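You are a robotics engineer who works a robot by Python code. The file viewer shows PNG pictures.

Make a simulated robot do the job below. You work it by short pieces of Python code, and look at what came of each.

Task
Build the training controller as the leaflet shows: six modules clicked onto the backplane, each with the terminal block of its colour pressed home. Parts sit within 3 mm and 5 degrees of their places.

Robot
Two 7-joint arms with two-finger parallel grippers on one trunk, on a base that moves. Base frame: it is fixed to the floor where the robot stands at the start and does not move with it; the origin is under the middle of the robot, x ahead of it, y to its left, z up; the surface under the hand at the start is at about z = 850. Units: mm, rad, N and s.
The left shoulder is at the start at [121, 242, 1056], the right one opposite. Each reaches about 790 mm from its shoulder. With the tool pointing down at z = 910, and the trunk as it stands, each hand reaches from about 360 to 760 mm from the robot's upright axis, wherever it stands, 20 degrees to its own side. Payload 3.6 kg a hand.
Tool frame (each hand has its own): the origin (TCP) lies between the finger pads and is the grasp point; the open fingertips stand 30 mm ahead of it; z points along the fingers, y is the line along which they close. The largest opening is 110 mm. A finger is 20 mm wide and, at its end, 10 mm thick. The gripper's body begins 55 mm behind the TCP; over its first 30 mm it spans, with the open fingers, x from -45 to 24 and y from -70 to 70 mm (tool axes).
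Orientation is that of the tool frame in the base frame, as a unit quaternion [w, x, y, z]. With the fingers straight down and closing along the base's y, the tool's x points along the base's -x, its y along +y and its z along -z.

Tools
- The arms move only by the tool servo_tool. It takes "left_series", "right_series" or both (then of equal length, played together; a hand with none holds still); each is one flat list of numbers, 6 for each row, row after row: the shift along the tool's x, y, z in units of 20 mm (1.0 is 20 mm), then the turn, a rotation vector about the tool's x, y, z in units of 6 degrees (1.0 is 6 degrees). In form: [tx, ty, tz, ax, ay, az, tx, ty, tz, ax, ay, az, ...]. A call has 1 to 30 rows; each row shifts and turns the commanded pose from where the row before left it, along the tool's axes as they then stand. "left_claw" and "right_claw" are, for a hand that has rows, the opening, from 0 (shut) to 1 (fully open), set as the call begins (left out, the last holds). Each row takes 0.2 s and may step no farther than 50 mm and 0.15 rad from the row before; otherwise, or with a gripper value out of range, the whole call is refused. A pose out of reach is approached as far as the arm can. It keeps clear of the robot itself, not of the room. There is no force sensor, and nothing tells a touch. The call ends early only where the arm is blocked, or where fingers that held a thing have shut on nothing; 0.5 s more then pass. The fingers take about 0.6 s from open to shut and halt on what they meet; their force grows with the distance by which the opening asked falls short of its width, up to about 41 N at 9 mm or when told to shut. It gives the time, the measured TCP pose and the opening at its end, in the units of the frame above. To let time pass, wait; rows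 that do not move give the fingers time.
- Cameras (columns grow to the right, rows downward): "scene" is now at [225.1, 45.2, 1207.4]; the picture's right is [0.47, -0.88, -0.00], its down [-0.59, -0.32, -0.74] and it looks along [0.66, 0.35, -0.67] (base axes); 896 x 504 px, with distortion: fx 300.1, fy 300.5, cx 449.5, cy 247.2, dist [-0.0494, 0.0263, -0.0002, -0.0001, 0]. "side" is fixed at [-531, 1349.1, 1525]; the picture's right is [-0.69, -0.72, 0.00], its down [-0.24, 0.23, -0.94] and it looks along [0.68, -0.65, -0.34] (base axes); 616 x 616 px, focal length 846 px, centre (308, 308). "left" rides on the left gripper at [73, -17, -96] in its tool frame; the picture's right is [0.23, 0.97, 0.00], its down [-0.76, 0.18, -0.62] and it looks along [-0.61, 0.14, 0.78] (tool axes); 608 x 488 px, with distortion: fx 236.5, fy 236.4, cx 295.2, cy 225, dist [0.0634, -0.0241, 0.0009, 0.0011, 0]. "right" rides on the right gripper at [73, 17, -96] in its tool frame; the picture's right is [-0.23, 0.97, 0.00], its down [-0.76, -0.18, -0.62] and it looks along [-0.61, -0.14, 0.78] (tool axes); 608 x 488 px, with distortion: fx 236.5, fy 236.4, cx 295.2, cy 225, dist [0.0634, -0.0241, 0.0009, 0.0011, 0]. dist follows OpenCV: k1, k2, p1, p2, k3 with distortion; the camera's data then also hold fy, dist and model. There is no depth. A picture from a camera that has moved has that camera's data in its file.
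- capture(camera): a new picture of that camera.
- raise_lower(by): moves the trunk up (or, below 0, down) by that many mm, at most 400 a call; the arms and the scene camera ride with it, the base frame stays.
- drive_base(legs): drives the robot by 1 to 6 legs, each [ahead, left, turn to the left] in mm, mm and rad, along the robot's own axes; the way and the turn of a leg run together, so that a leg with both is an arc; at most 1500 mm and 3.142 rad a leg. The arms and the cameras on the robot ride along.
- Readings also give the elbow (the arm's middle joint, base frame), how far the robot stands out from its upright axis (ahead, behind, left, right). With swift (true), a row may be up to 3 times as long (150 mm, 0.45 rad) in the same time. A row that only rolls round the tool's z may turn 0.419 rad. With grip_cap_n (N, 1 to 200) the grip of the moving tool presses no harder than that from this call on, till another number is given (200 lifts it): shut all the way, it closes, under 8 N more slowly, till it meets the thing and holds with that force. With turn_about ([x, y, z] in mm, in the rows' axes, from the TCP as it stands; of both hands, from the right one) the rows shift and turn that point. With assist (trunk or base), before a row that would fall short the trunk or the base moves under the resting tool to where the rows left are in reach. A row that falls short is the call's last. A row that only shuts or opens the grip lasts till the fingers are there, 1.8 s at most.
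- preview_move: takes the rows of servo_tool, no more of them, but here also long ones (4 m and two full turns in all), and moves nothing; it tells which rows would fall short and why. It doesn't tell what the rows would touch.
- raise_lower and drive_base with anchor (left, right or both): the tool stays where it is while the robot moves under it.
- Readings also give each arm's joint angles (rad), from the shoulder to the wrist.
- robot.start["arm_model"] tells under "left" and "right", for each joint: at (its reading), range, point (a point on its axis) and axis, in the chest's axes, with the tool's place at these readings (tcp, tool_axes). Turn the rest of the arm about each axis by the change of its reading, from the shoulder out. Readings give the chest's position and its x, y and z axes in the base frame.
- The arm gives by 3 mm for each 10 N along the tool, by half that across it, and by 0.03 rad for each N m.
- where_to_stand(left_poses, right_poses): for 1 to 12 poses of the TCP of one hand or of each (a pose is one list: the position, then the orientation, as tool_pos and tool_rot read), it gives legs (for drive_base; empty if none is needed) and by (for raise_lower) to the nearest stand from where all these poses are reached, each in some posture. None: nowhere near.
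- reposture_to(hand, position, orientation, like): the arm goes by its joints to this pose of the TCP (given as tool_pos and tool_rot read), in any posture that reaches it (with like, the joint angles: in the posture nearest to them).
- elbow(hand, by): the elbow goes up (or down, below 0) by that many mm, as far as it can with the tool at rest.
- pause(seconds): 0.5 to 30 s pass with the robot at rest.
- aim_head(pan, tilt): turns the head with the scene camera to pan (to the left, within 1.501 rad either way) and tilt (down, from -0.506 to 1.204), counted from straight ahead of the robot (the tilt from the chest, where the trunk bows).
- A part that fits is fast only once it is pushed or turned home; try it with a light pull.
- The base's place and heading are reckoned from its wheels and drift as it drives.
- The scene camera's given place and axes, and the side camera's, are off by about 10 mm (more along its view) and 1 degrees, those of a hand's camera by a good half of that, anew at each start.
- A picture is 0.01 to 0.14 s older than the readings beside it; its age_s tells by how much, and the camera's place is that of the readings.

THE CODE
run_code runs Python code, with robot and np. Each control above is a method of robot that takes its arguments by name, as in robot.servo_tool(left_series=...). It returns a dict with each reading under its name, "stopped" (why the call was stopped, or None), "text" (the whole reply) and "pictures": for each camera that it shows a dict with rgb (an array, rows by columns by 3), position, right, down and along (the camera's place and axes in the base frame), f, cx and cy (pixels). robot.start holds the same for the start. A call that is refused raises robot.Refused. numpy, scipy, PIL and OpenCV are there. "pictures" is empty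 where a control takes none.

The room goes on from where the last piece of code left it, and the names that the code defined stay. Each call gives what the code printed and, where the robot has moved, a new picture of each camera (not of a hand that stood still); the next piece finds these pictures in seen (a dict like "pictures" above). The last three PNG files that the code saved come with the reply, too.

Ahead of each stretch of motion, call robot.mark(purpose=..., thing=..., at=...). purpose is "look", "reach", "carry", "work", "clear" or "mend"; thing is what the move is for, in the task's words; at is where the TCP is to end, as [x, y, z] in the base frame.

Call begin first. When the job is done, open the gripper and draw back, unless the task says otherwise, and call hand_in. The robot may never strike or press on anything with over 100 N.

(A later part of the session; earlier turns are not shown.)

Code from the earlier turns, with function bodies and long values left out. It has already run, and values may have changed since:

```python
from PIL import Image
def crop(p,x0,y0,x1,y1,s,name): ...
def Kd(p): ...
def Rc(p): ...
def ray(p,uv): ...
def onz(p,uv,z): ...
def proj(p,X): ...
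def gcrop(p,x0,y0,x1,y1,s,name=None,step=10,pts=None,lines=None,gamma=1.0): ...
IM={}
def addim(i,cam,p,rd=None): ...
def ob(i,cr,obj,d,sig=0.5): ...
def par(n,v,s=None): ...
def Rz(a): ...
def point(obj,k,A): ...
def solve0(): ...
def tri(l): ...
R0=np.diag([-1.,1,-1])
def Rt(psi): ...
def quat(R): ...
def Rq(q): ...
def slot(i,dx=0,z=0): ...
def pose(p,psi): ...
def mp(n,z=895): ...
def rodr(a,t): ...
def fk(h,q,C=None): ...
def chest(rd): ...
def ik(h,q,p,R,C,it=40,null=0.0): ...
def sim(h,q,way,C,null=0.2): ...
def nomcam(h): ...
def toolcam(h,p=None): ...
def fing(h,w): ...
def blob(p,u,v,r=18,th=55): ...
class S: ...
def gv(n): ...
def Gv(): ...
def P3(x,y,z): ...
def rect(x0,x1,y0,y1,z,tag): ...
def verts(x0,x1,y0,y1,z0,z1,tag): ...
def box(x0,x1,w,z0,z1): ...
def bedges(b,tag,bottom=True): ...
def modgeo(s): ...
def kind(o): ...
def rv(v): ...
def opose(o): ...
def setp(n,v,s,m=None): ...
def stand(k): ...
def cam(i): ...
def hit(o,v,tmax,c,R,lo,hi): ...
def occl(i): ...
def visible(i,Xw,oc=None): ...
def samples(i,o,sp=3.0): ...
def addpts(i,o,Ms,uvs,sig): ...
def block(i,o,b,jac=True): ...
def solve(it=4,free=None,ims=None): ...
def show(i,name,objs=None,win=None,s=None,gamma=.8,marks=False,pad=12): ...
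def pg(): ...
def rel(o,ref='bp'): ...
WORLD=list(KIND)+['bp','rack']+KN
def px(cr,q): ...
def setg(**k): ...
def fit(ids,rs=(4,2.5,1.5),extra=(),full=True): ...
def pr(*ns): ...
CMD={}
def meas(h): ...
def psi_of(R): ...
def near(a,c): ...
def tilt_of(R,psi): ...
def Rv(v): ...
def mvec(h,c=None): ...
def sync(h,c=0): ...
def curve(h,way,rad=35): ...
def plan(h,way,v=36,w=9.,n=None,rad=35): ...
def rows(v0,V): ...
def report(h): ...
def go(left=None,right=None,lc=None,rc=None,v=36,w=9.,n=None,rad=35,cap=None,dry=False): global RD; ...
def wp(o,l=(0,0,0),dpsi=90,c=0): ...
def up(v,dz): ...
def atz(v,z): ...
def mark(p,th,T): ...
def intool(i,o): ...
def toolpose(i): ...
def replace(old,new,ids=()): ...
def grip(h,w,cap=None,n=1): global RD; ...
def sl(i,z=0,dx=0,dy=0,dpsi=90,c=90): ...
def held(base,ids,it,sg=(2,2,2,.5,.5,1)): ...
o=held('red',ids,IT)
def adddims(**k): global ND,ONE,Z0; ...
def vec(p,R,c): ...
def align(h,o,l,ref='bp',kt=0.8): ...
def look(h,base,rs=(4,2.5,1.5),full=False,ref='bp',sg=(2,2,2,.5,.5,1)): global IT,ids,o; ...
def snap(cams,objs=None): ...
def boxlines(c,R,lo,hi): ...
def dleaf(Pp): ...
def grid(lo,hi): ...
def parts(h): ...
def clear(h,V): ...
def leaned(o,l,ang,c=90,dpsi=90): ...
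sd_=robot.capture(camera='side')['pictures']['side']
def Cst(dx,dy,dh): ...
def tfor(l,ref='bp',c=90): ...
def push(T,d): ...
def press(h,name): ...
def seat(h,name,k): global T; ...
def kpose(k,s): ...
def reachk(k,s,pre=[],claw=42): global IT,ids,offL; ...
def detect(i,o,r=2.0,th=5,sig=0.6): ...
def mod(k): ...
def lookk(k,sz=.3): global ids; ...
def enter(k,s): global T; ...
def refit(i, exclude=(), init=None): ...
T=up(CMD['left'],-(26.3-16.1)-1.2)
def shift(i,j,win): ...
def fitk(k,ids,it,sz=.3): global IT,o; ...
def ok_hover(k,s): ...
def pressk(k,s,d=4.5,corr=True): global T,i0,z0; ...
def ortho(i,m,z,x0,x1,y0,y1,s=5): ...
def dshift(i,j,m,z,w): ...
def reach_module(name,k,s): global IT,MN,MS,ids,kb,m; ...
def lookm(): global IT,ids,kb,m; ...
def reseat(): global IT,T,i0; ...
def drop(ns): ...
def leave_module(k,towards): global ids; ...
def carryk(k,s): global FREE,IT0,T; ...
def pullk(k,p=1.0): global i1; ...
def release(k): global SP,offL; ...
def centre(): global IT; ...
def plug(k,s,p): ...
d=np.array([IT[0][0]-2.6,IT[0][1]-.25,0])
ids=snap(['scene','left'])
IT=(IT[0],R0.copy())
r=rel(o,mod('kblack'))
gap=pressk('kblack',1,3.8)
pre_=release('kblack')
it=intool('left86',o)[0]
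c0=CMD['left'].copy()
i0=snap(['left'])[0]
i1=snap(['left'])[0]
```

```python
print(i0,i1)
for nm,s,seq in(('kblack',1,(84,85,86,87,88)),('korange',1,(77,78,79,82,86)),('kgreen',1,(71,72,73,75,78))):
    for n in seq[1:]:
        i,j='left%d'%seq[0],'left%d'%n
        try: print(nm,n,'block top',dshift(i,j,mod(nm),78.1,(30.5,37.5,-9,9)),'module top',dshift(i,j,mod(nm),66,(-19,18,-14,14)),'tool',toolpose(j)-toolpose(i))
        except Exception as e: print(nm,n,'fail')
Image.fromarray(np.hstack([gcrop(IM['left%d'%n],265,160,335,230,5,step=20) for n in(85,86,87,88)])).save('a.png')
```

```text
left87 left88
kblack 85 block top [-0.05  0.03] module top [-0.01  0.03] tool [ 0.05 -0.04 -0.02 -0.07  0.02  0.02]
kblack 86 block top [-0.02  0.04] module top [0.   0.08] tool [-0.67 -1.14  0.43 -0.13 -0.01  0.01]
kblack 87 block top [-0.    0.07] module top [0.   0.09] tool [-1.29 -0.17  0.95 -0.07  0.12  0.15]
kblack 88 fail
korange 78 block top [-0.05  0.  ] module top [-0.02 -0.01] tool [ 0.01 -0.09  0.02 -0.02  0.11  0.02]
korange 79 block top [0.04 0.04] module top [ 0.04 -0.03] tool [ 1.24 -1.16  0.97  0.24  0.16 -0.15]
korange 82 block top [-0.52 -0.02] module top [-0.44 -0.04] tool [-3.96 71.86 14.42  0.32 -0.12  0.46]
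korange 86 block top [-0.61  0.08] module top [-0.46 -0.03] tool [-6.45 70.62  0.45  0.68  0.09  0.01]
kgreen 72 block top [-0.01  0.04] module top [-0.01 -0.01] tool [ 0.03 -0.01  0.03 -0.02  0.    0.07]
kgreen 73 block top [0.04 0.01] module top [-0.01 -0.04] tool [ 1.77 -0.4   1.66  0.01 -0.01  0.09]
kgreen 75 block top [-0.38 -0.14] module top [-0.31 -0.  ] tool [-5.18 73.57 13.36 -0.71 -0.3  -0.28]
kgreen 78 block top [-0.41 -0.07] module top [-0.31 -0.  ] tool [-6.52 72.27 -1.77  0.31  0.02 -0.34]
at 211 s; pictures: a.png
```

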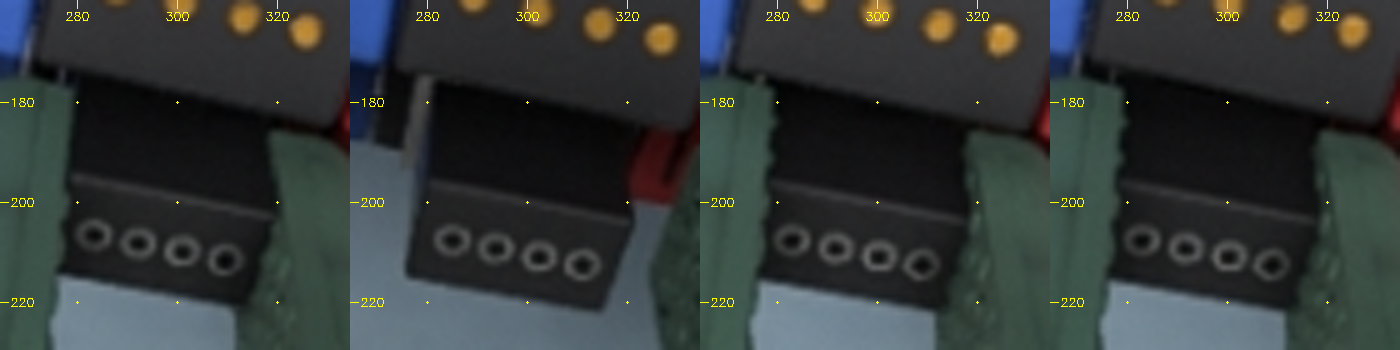

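```python
it=intool('left87',o);print(it[0]);IT0=(it[0],it[1]);drop([88])
mark('mend','black terminal block',T)
go(left=[up(CMD['left'],11.5)],v=4)
lookk('kblack');IT0=IT;FREE=toolpose(ids[1])-CMD['left'];ok_hover('kblack',1)
T=align('left',o,(gv('sx'),.2,gv('sh')),mod('kblack'),kt=.7)
go(left=[up(T,3.5)],v=3);lookk('kblack')
r=rel(o,mod('kblack'));assert r[2]<gv('sh')+5.2 and abs(r[0]-34)<1.2 and abs(r[1])<1.2
gap=pressk('kblack',1,4.6);print('gap',gap);assert gap<1.0
pullk('kblack',.6)
```

```text
[ 1.45  0.09 37.18]
left t 212.0 meas [515.4  287.1  969.     5.84   0.     0.  ] meas-cmd [-1.66 -1.43 -0.61  0.13  0.   -0.31] w 22.7 q [ 2.32  0.6  -1.72  2.12 -1.74  1.78 -1.84] chest [176.4, 272.1, 1061.7]
  kblack@89 rel [34.   -0.09 65.99 -0.07 -0.14  0.28] intool [ 1.55  0.12 37.12] tool-cmd [-1.13 -0.79 -1.56  0.13 -0.   -0.38] e [-0.78 -1.14 -1.83]
left t 213.3 meas [515.1  286.8  959.     5.73   0.     0.  ] meas-cmd [-1.88 -1.95 -1.58  0.3  -0.04 -0.42] w 22.7 q [ 2.3   0.6  -1.73  2.13 -1.76  1.77 -1.82] chest [176.3, 272.1, 1061.7]
  kblack@90 rel [34.05  0.59 57.3  -0.08 -0.22  0.25] intool [ 1.5   0.09 37.13] tool-cmd [-1.2  -0.34 -1.22  0.37 -0.02 -0.53] e [-0.93 -0.65 -0.89]
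left t 214.4 meas [515.3  286.4  957.3    5.27   0.11   0.12] meas-cmd [-1.66 -2.    4.82 -0.15  0.07 -0.3 ] w 22.7 q [ 2.29  0.6  -1.73  2.13 -1.76  1.76 -1.83] chest [175.3, 272.4, 1062.1]
  kblack@91 rel [33.94  0.39 53.86  0.01 -0.09 -0.2 ] intool [ 1.5   0.13 37.18] tool-cmd [-1.27 -0.3   3.5  -0.09  0.05 -0.46] e [-1.59 -0.52  0.08]
gap 0.39627181352035024
left t 215.7 meas [515.3  286.4  957.3    5.27   0.11   0.12] meas-cmd [-1.66 -2.   -0.84 -0.15  0.07 -0.3 ] w 22.7 q [ 2.29  0.6  -1.73  2.13 -1.76  1.76 -1.83] chest [176.4, 271.2, 1062.1]
  kblack@92 rel [33.92  0.4  53.88  0.04 -0.05 -0.22] intool [ 1.49  0.12 37.18] tool-cmd [-1.25 -0.3  -2.13 -0.1   0.08 -0.41] e [-1.5  -0.56  0.06]
rise of hand 0.026485896827352917 own ('scale %: -0.07', array([-0.02, -0.08])) neighbour ('scale %: 0.04', array([-0.08, -0.09]))
at 216 s; pictures: scene, side, c.png
```

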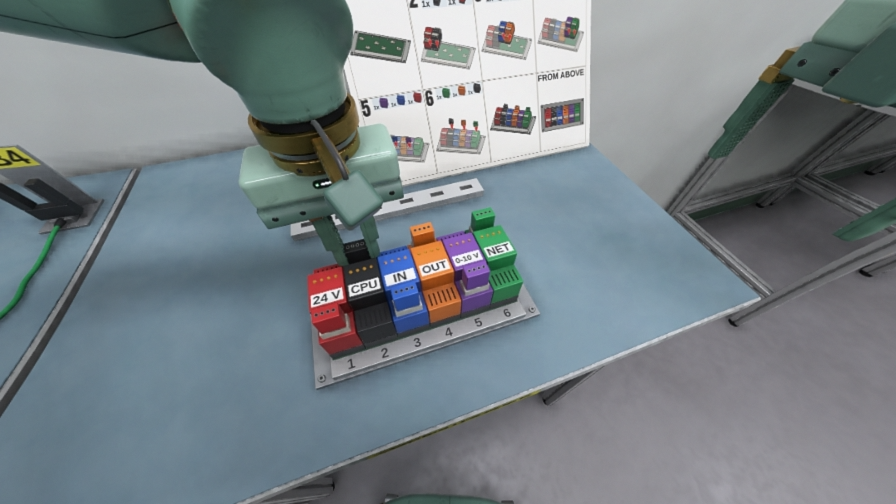

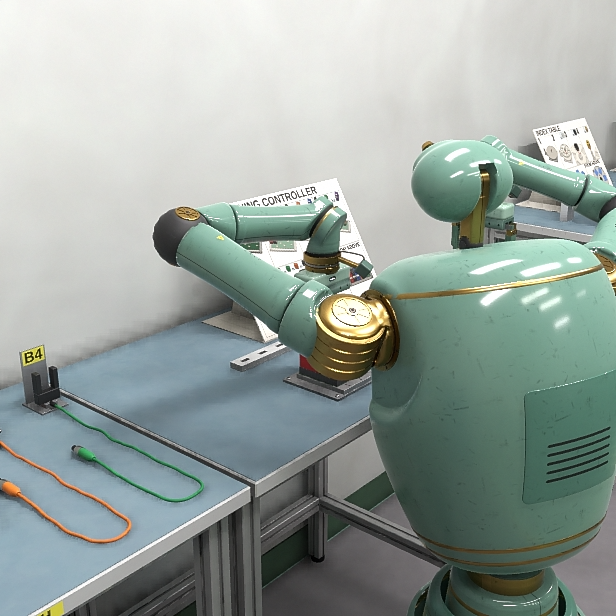

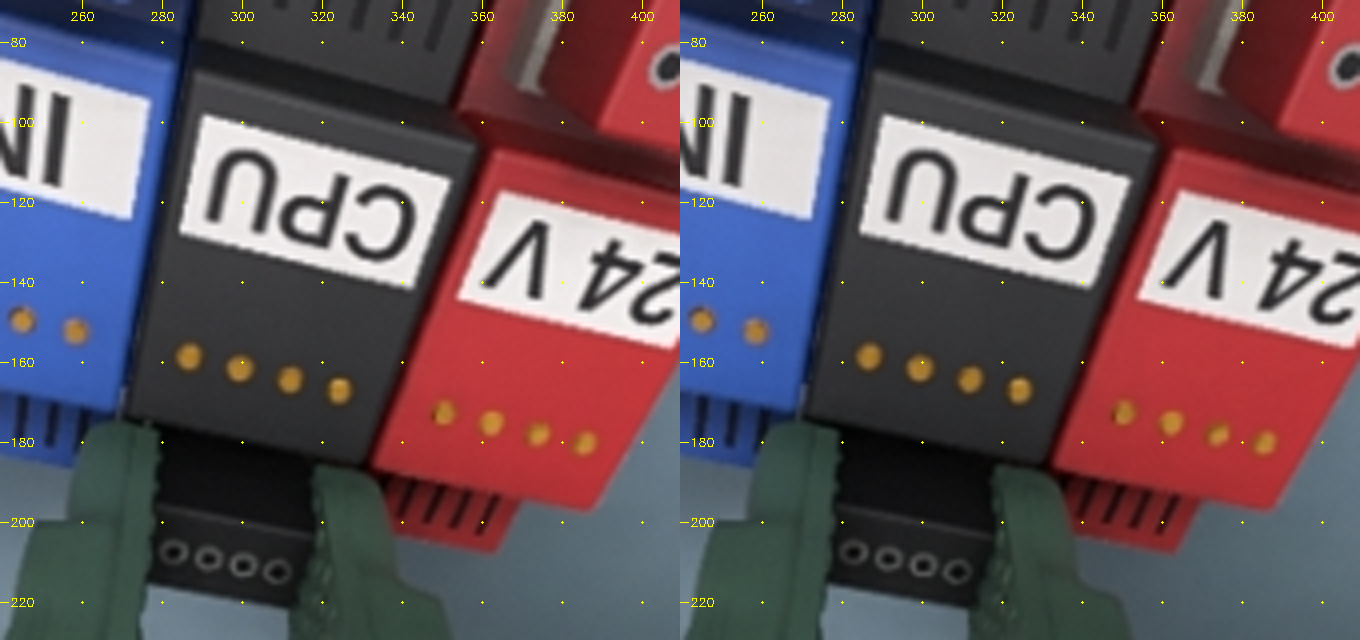

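```python
pullk('kblack',1.25)
```

```text
left t 216.2 meas [515.3  286.4  957.3    5.27   0.11   0.12] meas-cmd [-1.66 -2.   -1.49 -0.15  0.07 -0.3 ] w 22.7 q [ 2.29  0.6  -1.73  2.13 -1.76  1.76 -1.83] chest [176.4, 271.3, 1062.2]
  kblack@93 rel [33.93  0.38 53.87  0.03 -0.04 -0.21] intool [ 1.5   0.11 37.18] tool-cmd [-1.24 -0.3  -2.8  -0.11  0.06 -0.41] e [-1.6  -0.52  0.04]
rise of hand 0.009942699683278988 own ('scale %: -0.06', array([-0.01, -0.07])) neighbour ('scale %: -0.02', array([-0.09, -0.06]))
at 216 s; pictures: scene, side, c.png
```

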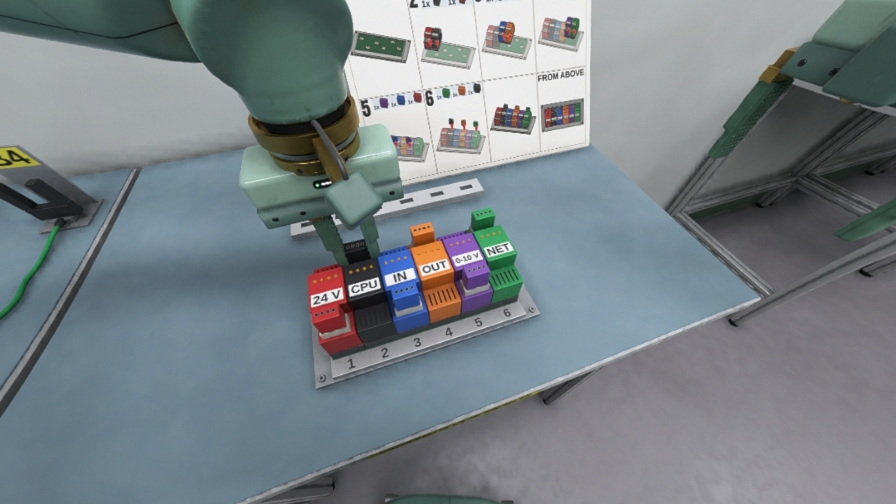

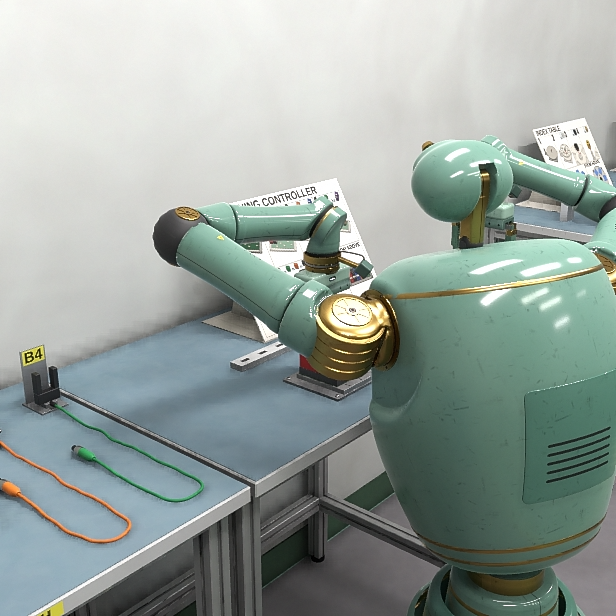

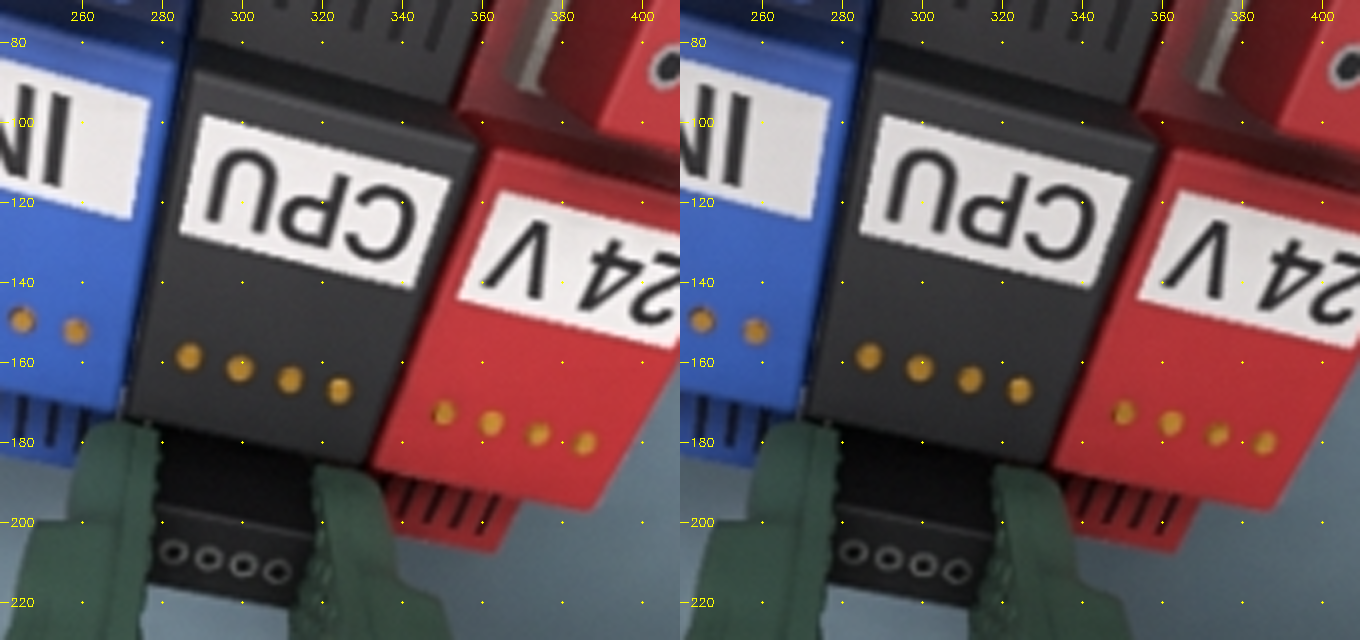

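```python
pre_=release('kblack')
assert SP>.7
E_=[500,440,1060,5,0,0]
mark('clear','training controller',E_)
go(left=pre_+[E_],v=26,rad=22)
ids=snap(['scene','left']);refit(ids[1]);fit(ids,rs=(2,1.5),full=True)
for n,k in(('red',1),('black',2),('blue',3),('orange',4),('purple',5),('green',6)):
    w=mod('k'+n);kk=[a for a in WORLD if a.split('@')[0]=='k'+n][0];s=-1 if k%2 else 1
    print(n,'module off',rel(w)-[0,(3.5-k)*36,gv('pH'),0,0,0],'block off',rel(kk,w)-[34*s,0,gv('sh'),0,0,0])
show(ids[0],'a.png',win=(295,195,550,395))
crop(IM[ids[0]],270,15,610,395,3,'b.png')
sd_=robot.capture(camera='side')['pictures']['side'];crop(sd_,200,280,400,420,6,'c.png')
```

```text
left t 216.8 meas [514.7  286.3  958.4    5.27   0.11   0.12] meas-cmd [-2.26 -2.1  -0.39 -0.15  0.07 -0.3 ] w 41.5 q [ 2.29  0.6  -1.73  2.13 -1.76  1.77 -1.83] chest [176.6, 271.2, 1062.2]
sprang up by 1.1000000000000227 [ 0.73 -0.33  1.8  -0.03 -0.01 -0.02] neutral now -1.0000511807662633 before -1.5606489811794972
left t 219.2 meas [ 497.7   439.   1058.6     5.16   -0.24    0.22] meas-cmd [-2.3  -1.   -1.4   0.16 -0.24  0.22] w 41.5 q [ 2.65  1.08 -1.72  2.26 -1.7   2.2  -2.33] chest [176.5, 271.3, 1062.2]
med 0.2822012802532558
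red module off [-0.6   0.52 -0.61  0.26  0.48  0.02] block off [ 0.13 -0.01  0.22 -0.2  -0.68  0.46]
black module off [-0.45 -1.02 -0.41 -0.78  0.36  0.26] block off [-0.02  0.27  0.3   0.74 -0.36  0.15]
blue module off [-0.42  0.02 -0.52 -0.06  0.4  -0.03] block off [-0.03  0.16  0.08  0.18  0.75  0.01]
orange module off [-0.21  0.17 -0.61  0.08  0.2   0.17] block off [ 0.13  0.01  0.58  0.04 -0.99 -0.05]
purple module off [-0.27  0.15 -0.67  0.07  0.35 -0.05] block off [ 0.16 -0.15  0.35 -0.17 -1.12 -0.51]
green module off [-0.27  0.2  -0.67  0.17  0.35 -0.39] block off [ 0.03 -0.1   0.34 -0.38 -0.48  0.48]
a.png scene95 crop (295, 195, 5)
at 219 s; pictures: scene, left, side, a.png, b.png, c.png
```

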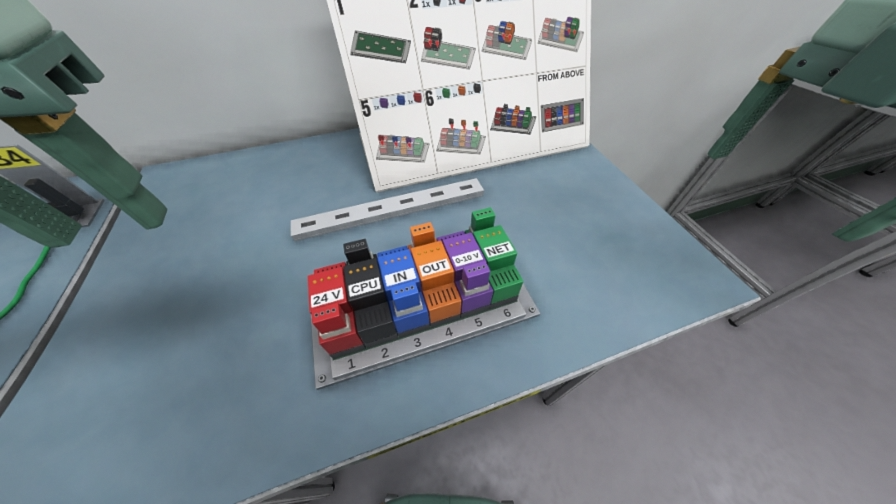

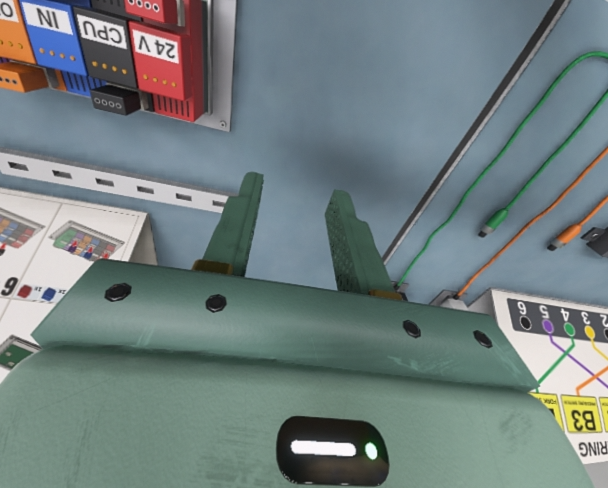

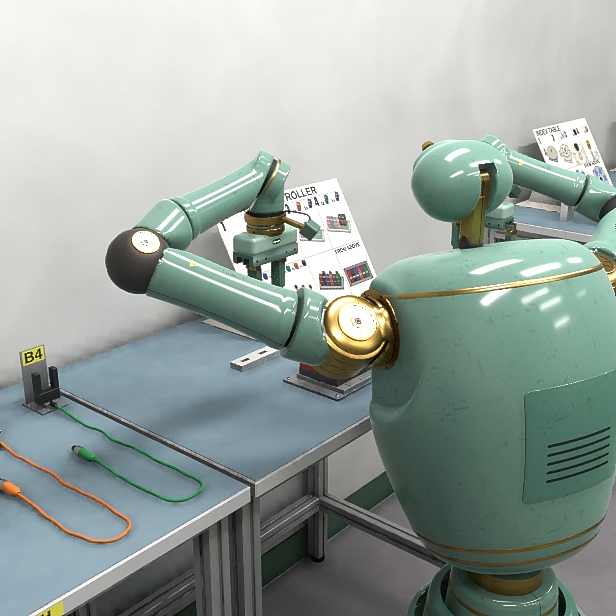

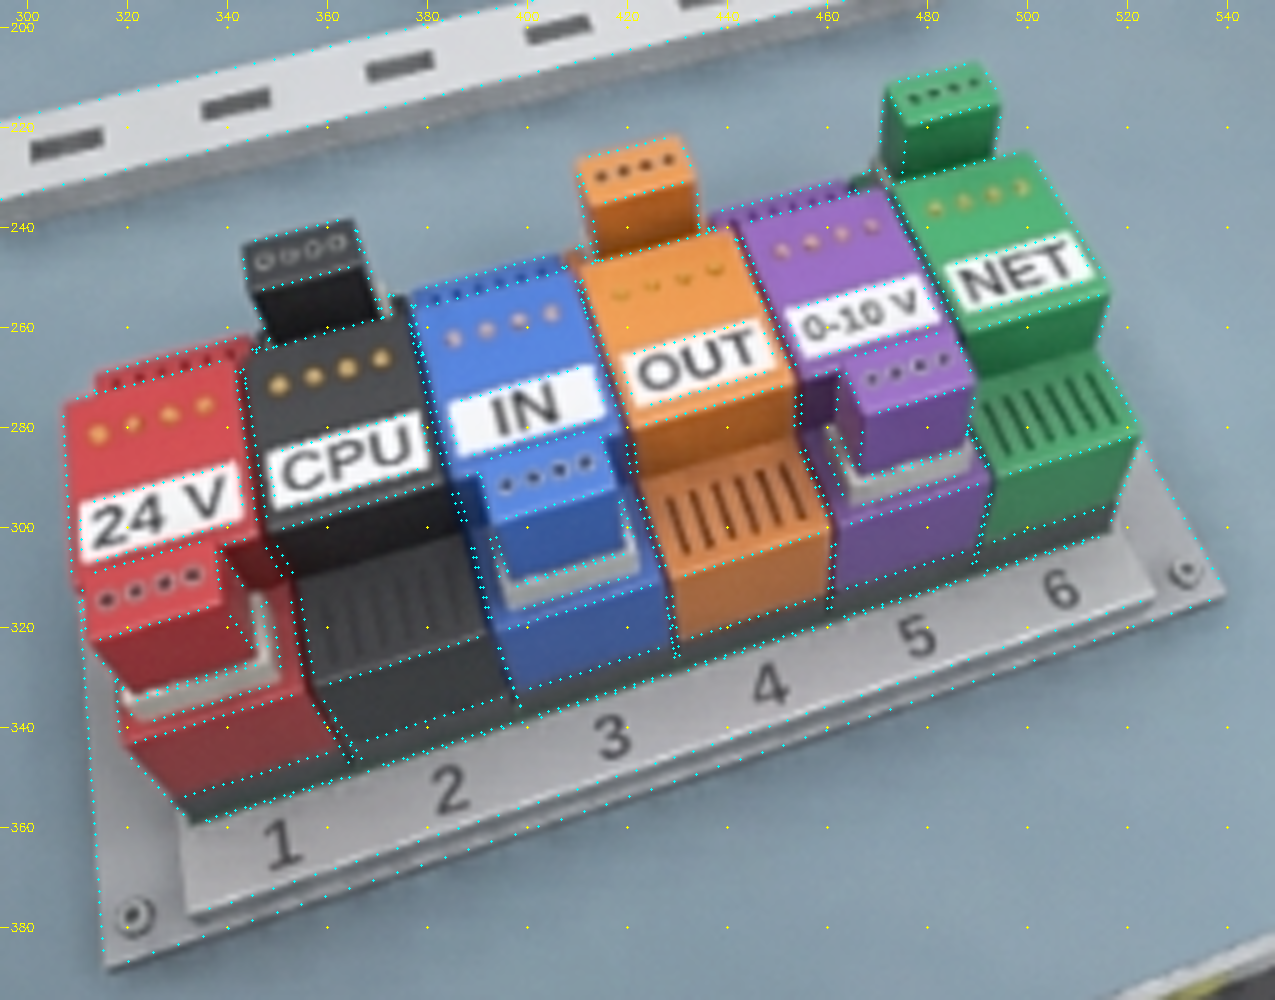

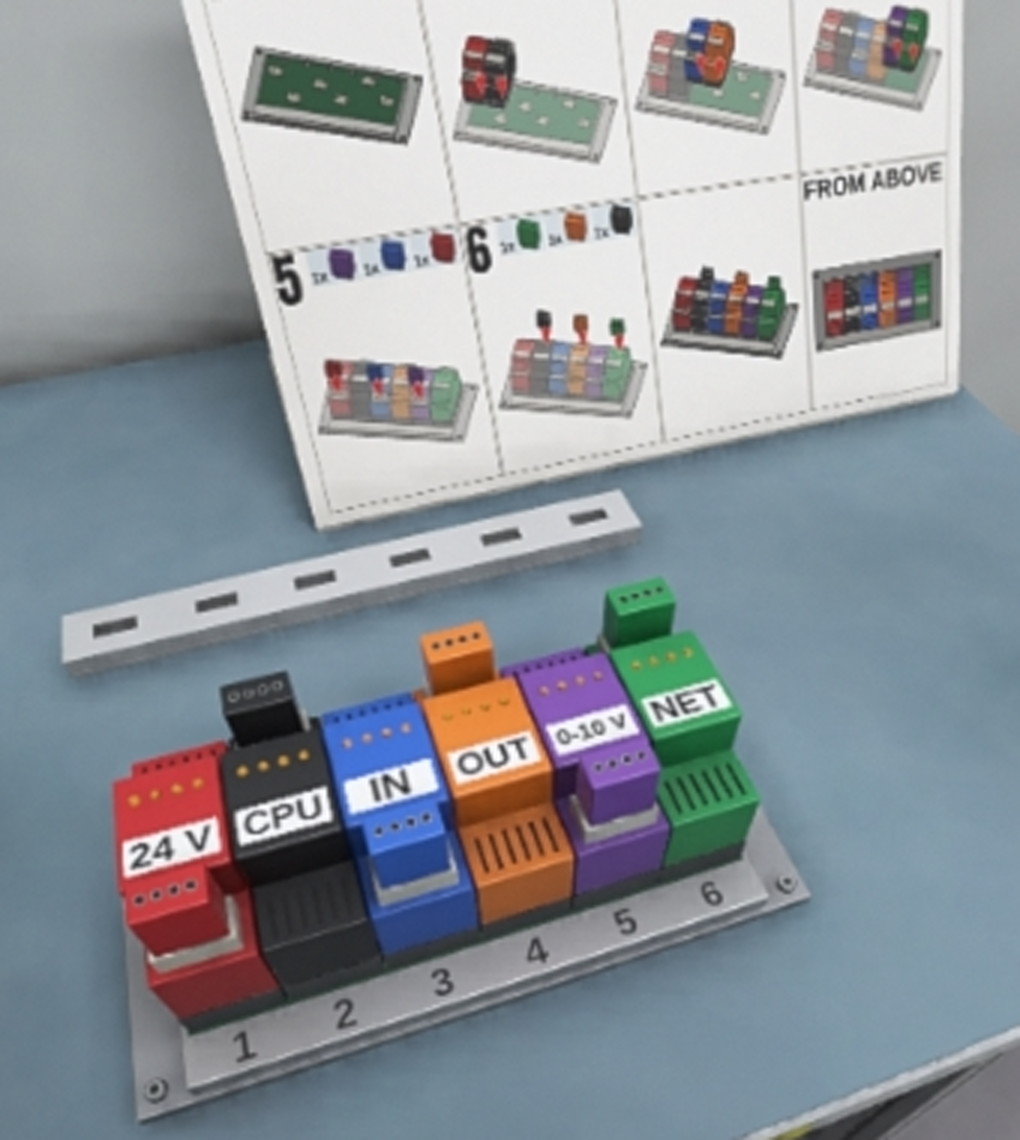

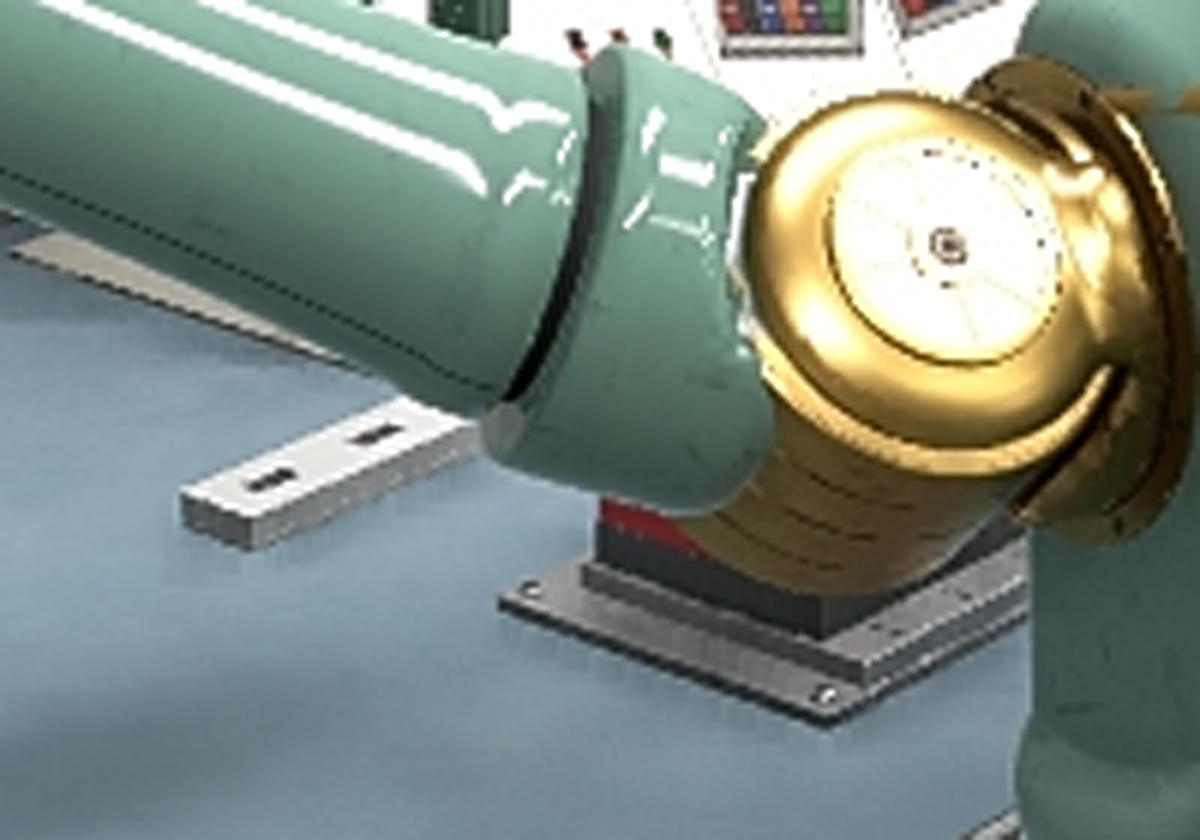

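```python
from PIL import Image
import numpy as np
outs={}
for cam in ['scene','left','side']:
    r=robot.capture(camera=cam)
    outs[cam]=r
    im=Image.fromarray(np.asarray(r['pictures'][cam]['rgb']).astype('uint8'))
    im=im.resize((im.width*2,im.height*2),Image.LANCZOS)
    im.save(f'final_{cam}.png')
print(outs['side']['text'])
```

```text
taken
at 219 s; pictures: final_scene.png, final_left.png, final_side.png
```

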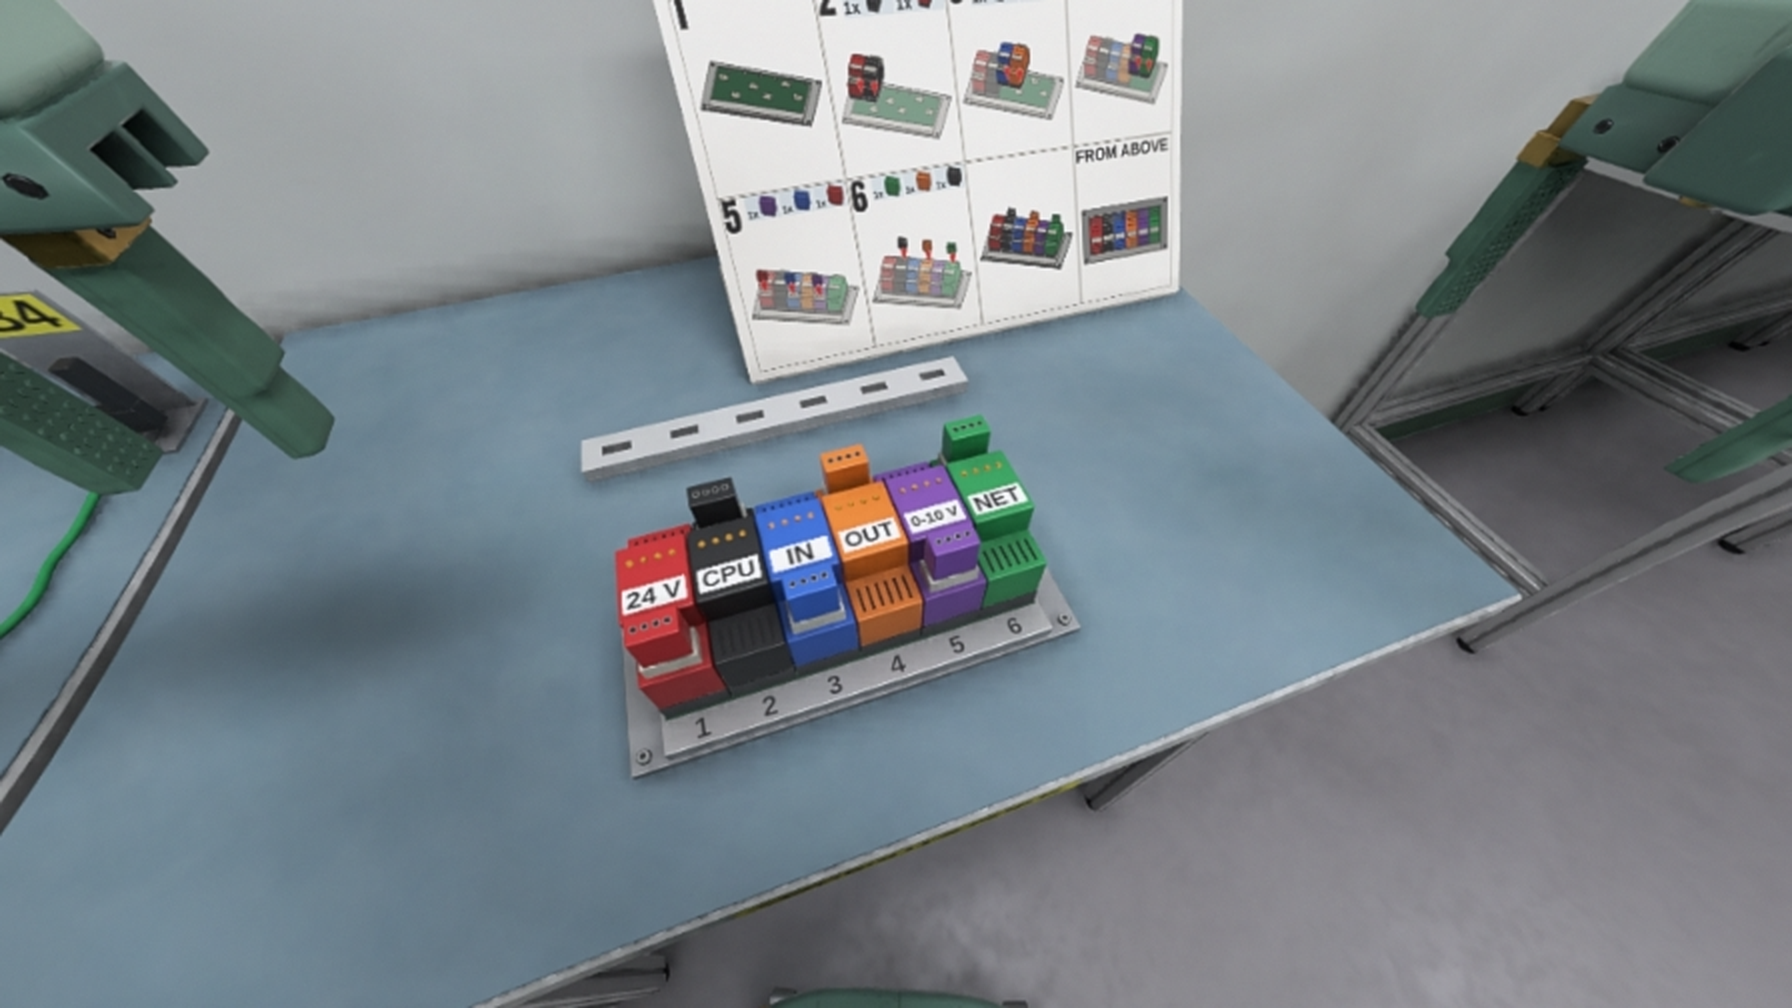

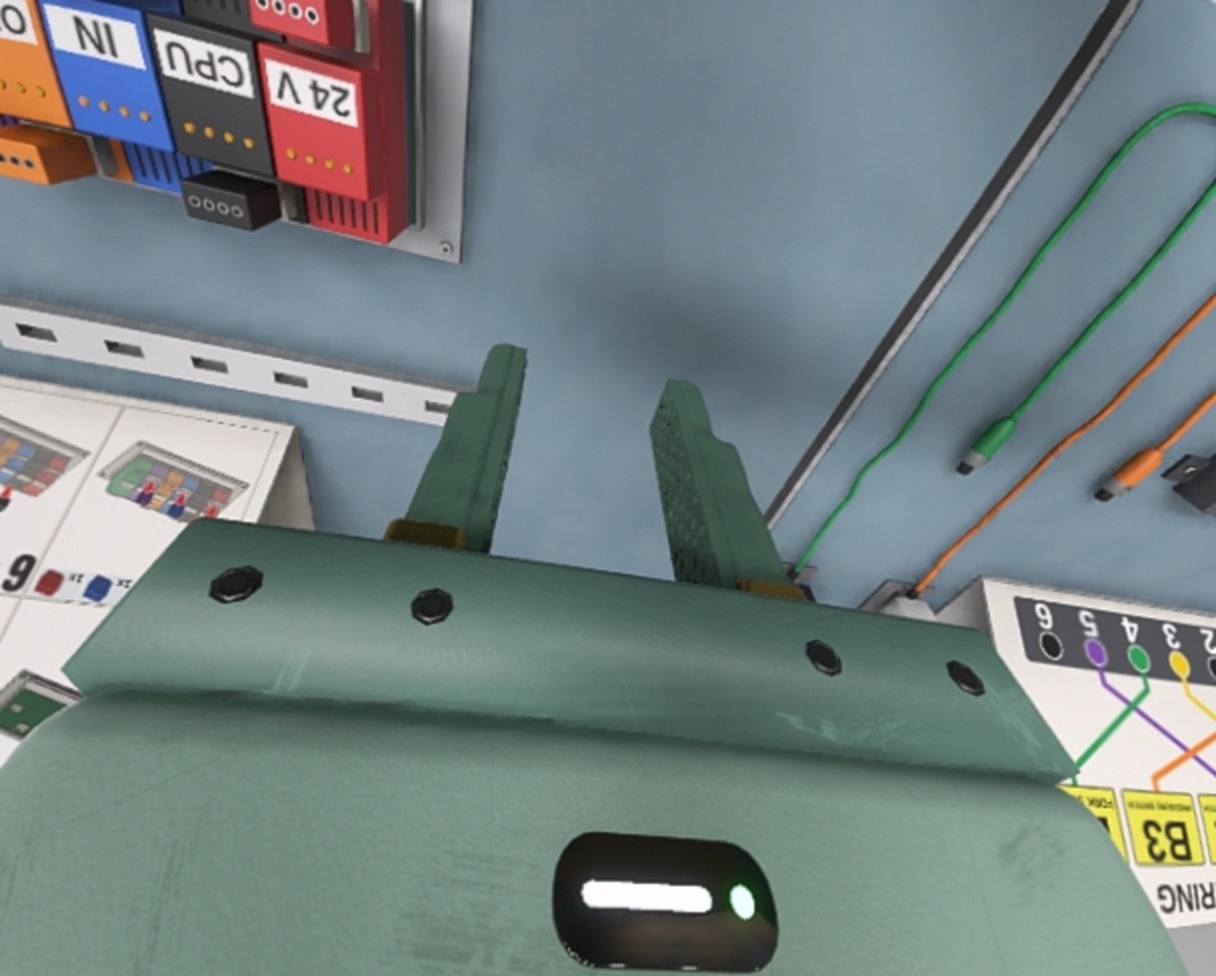

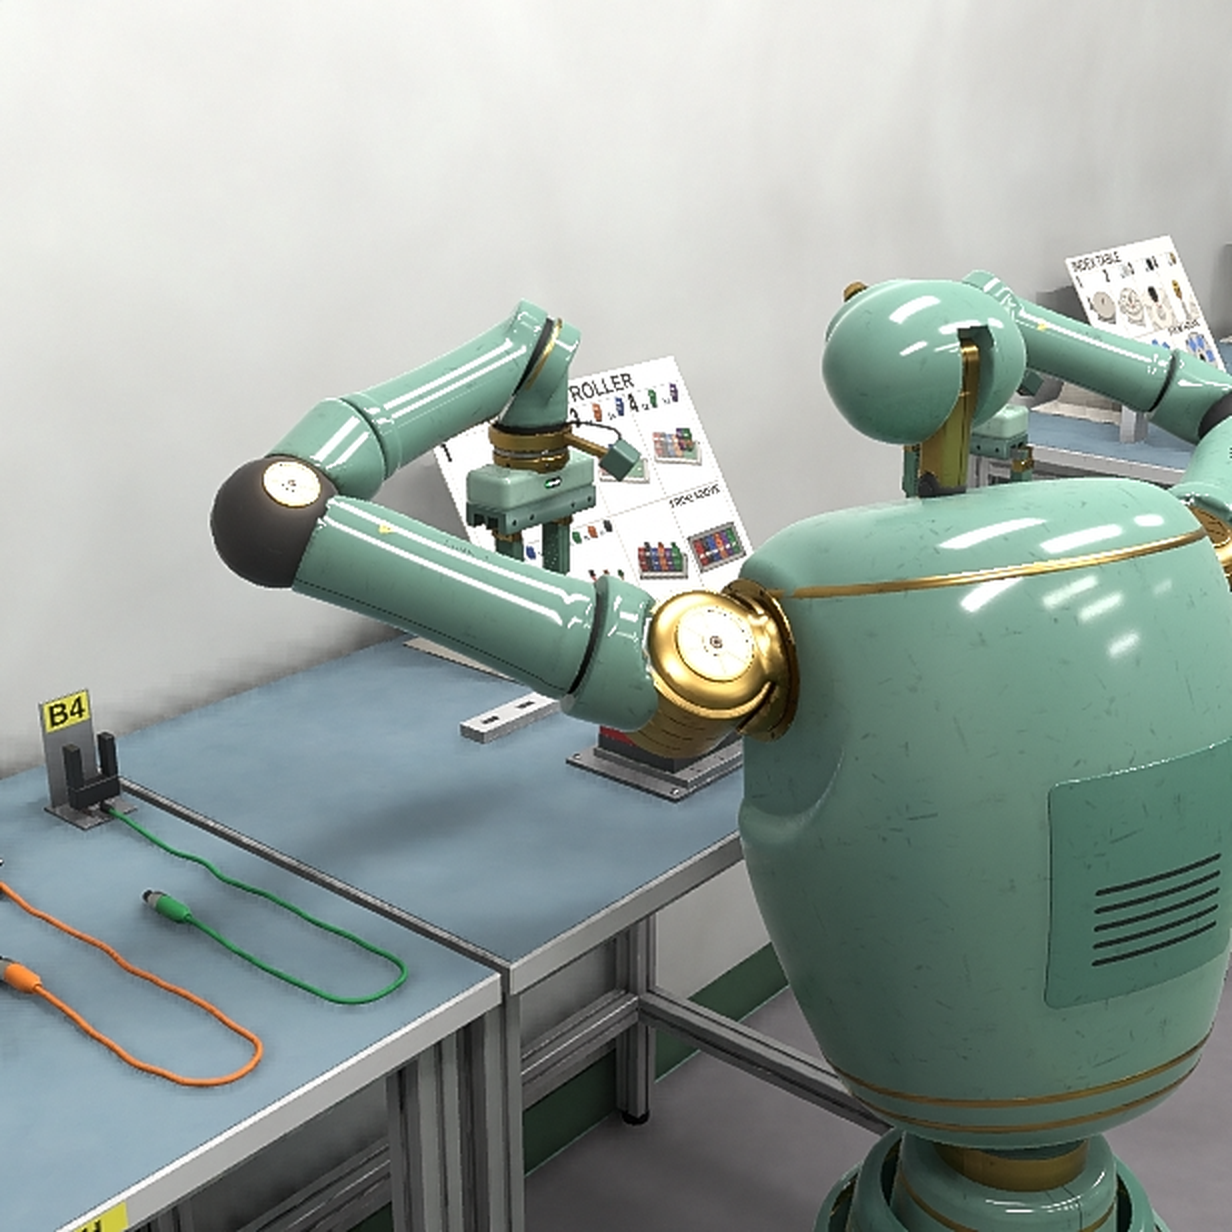

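Request:
hand_in()

```text
Handed in.
```

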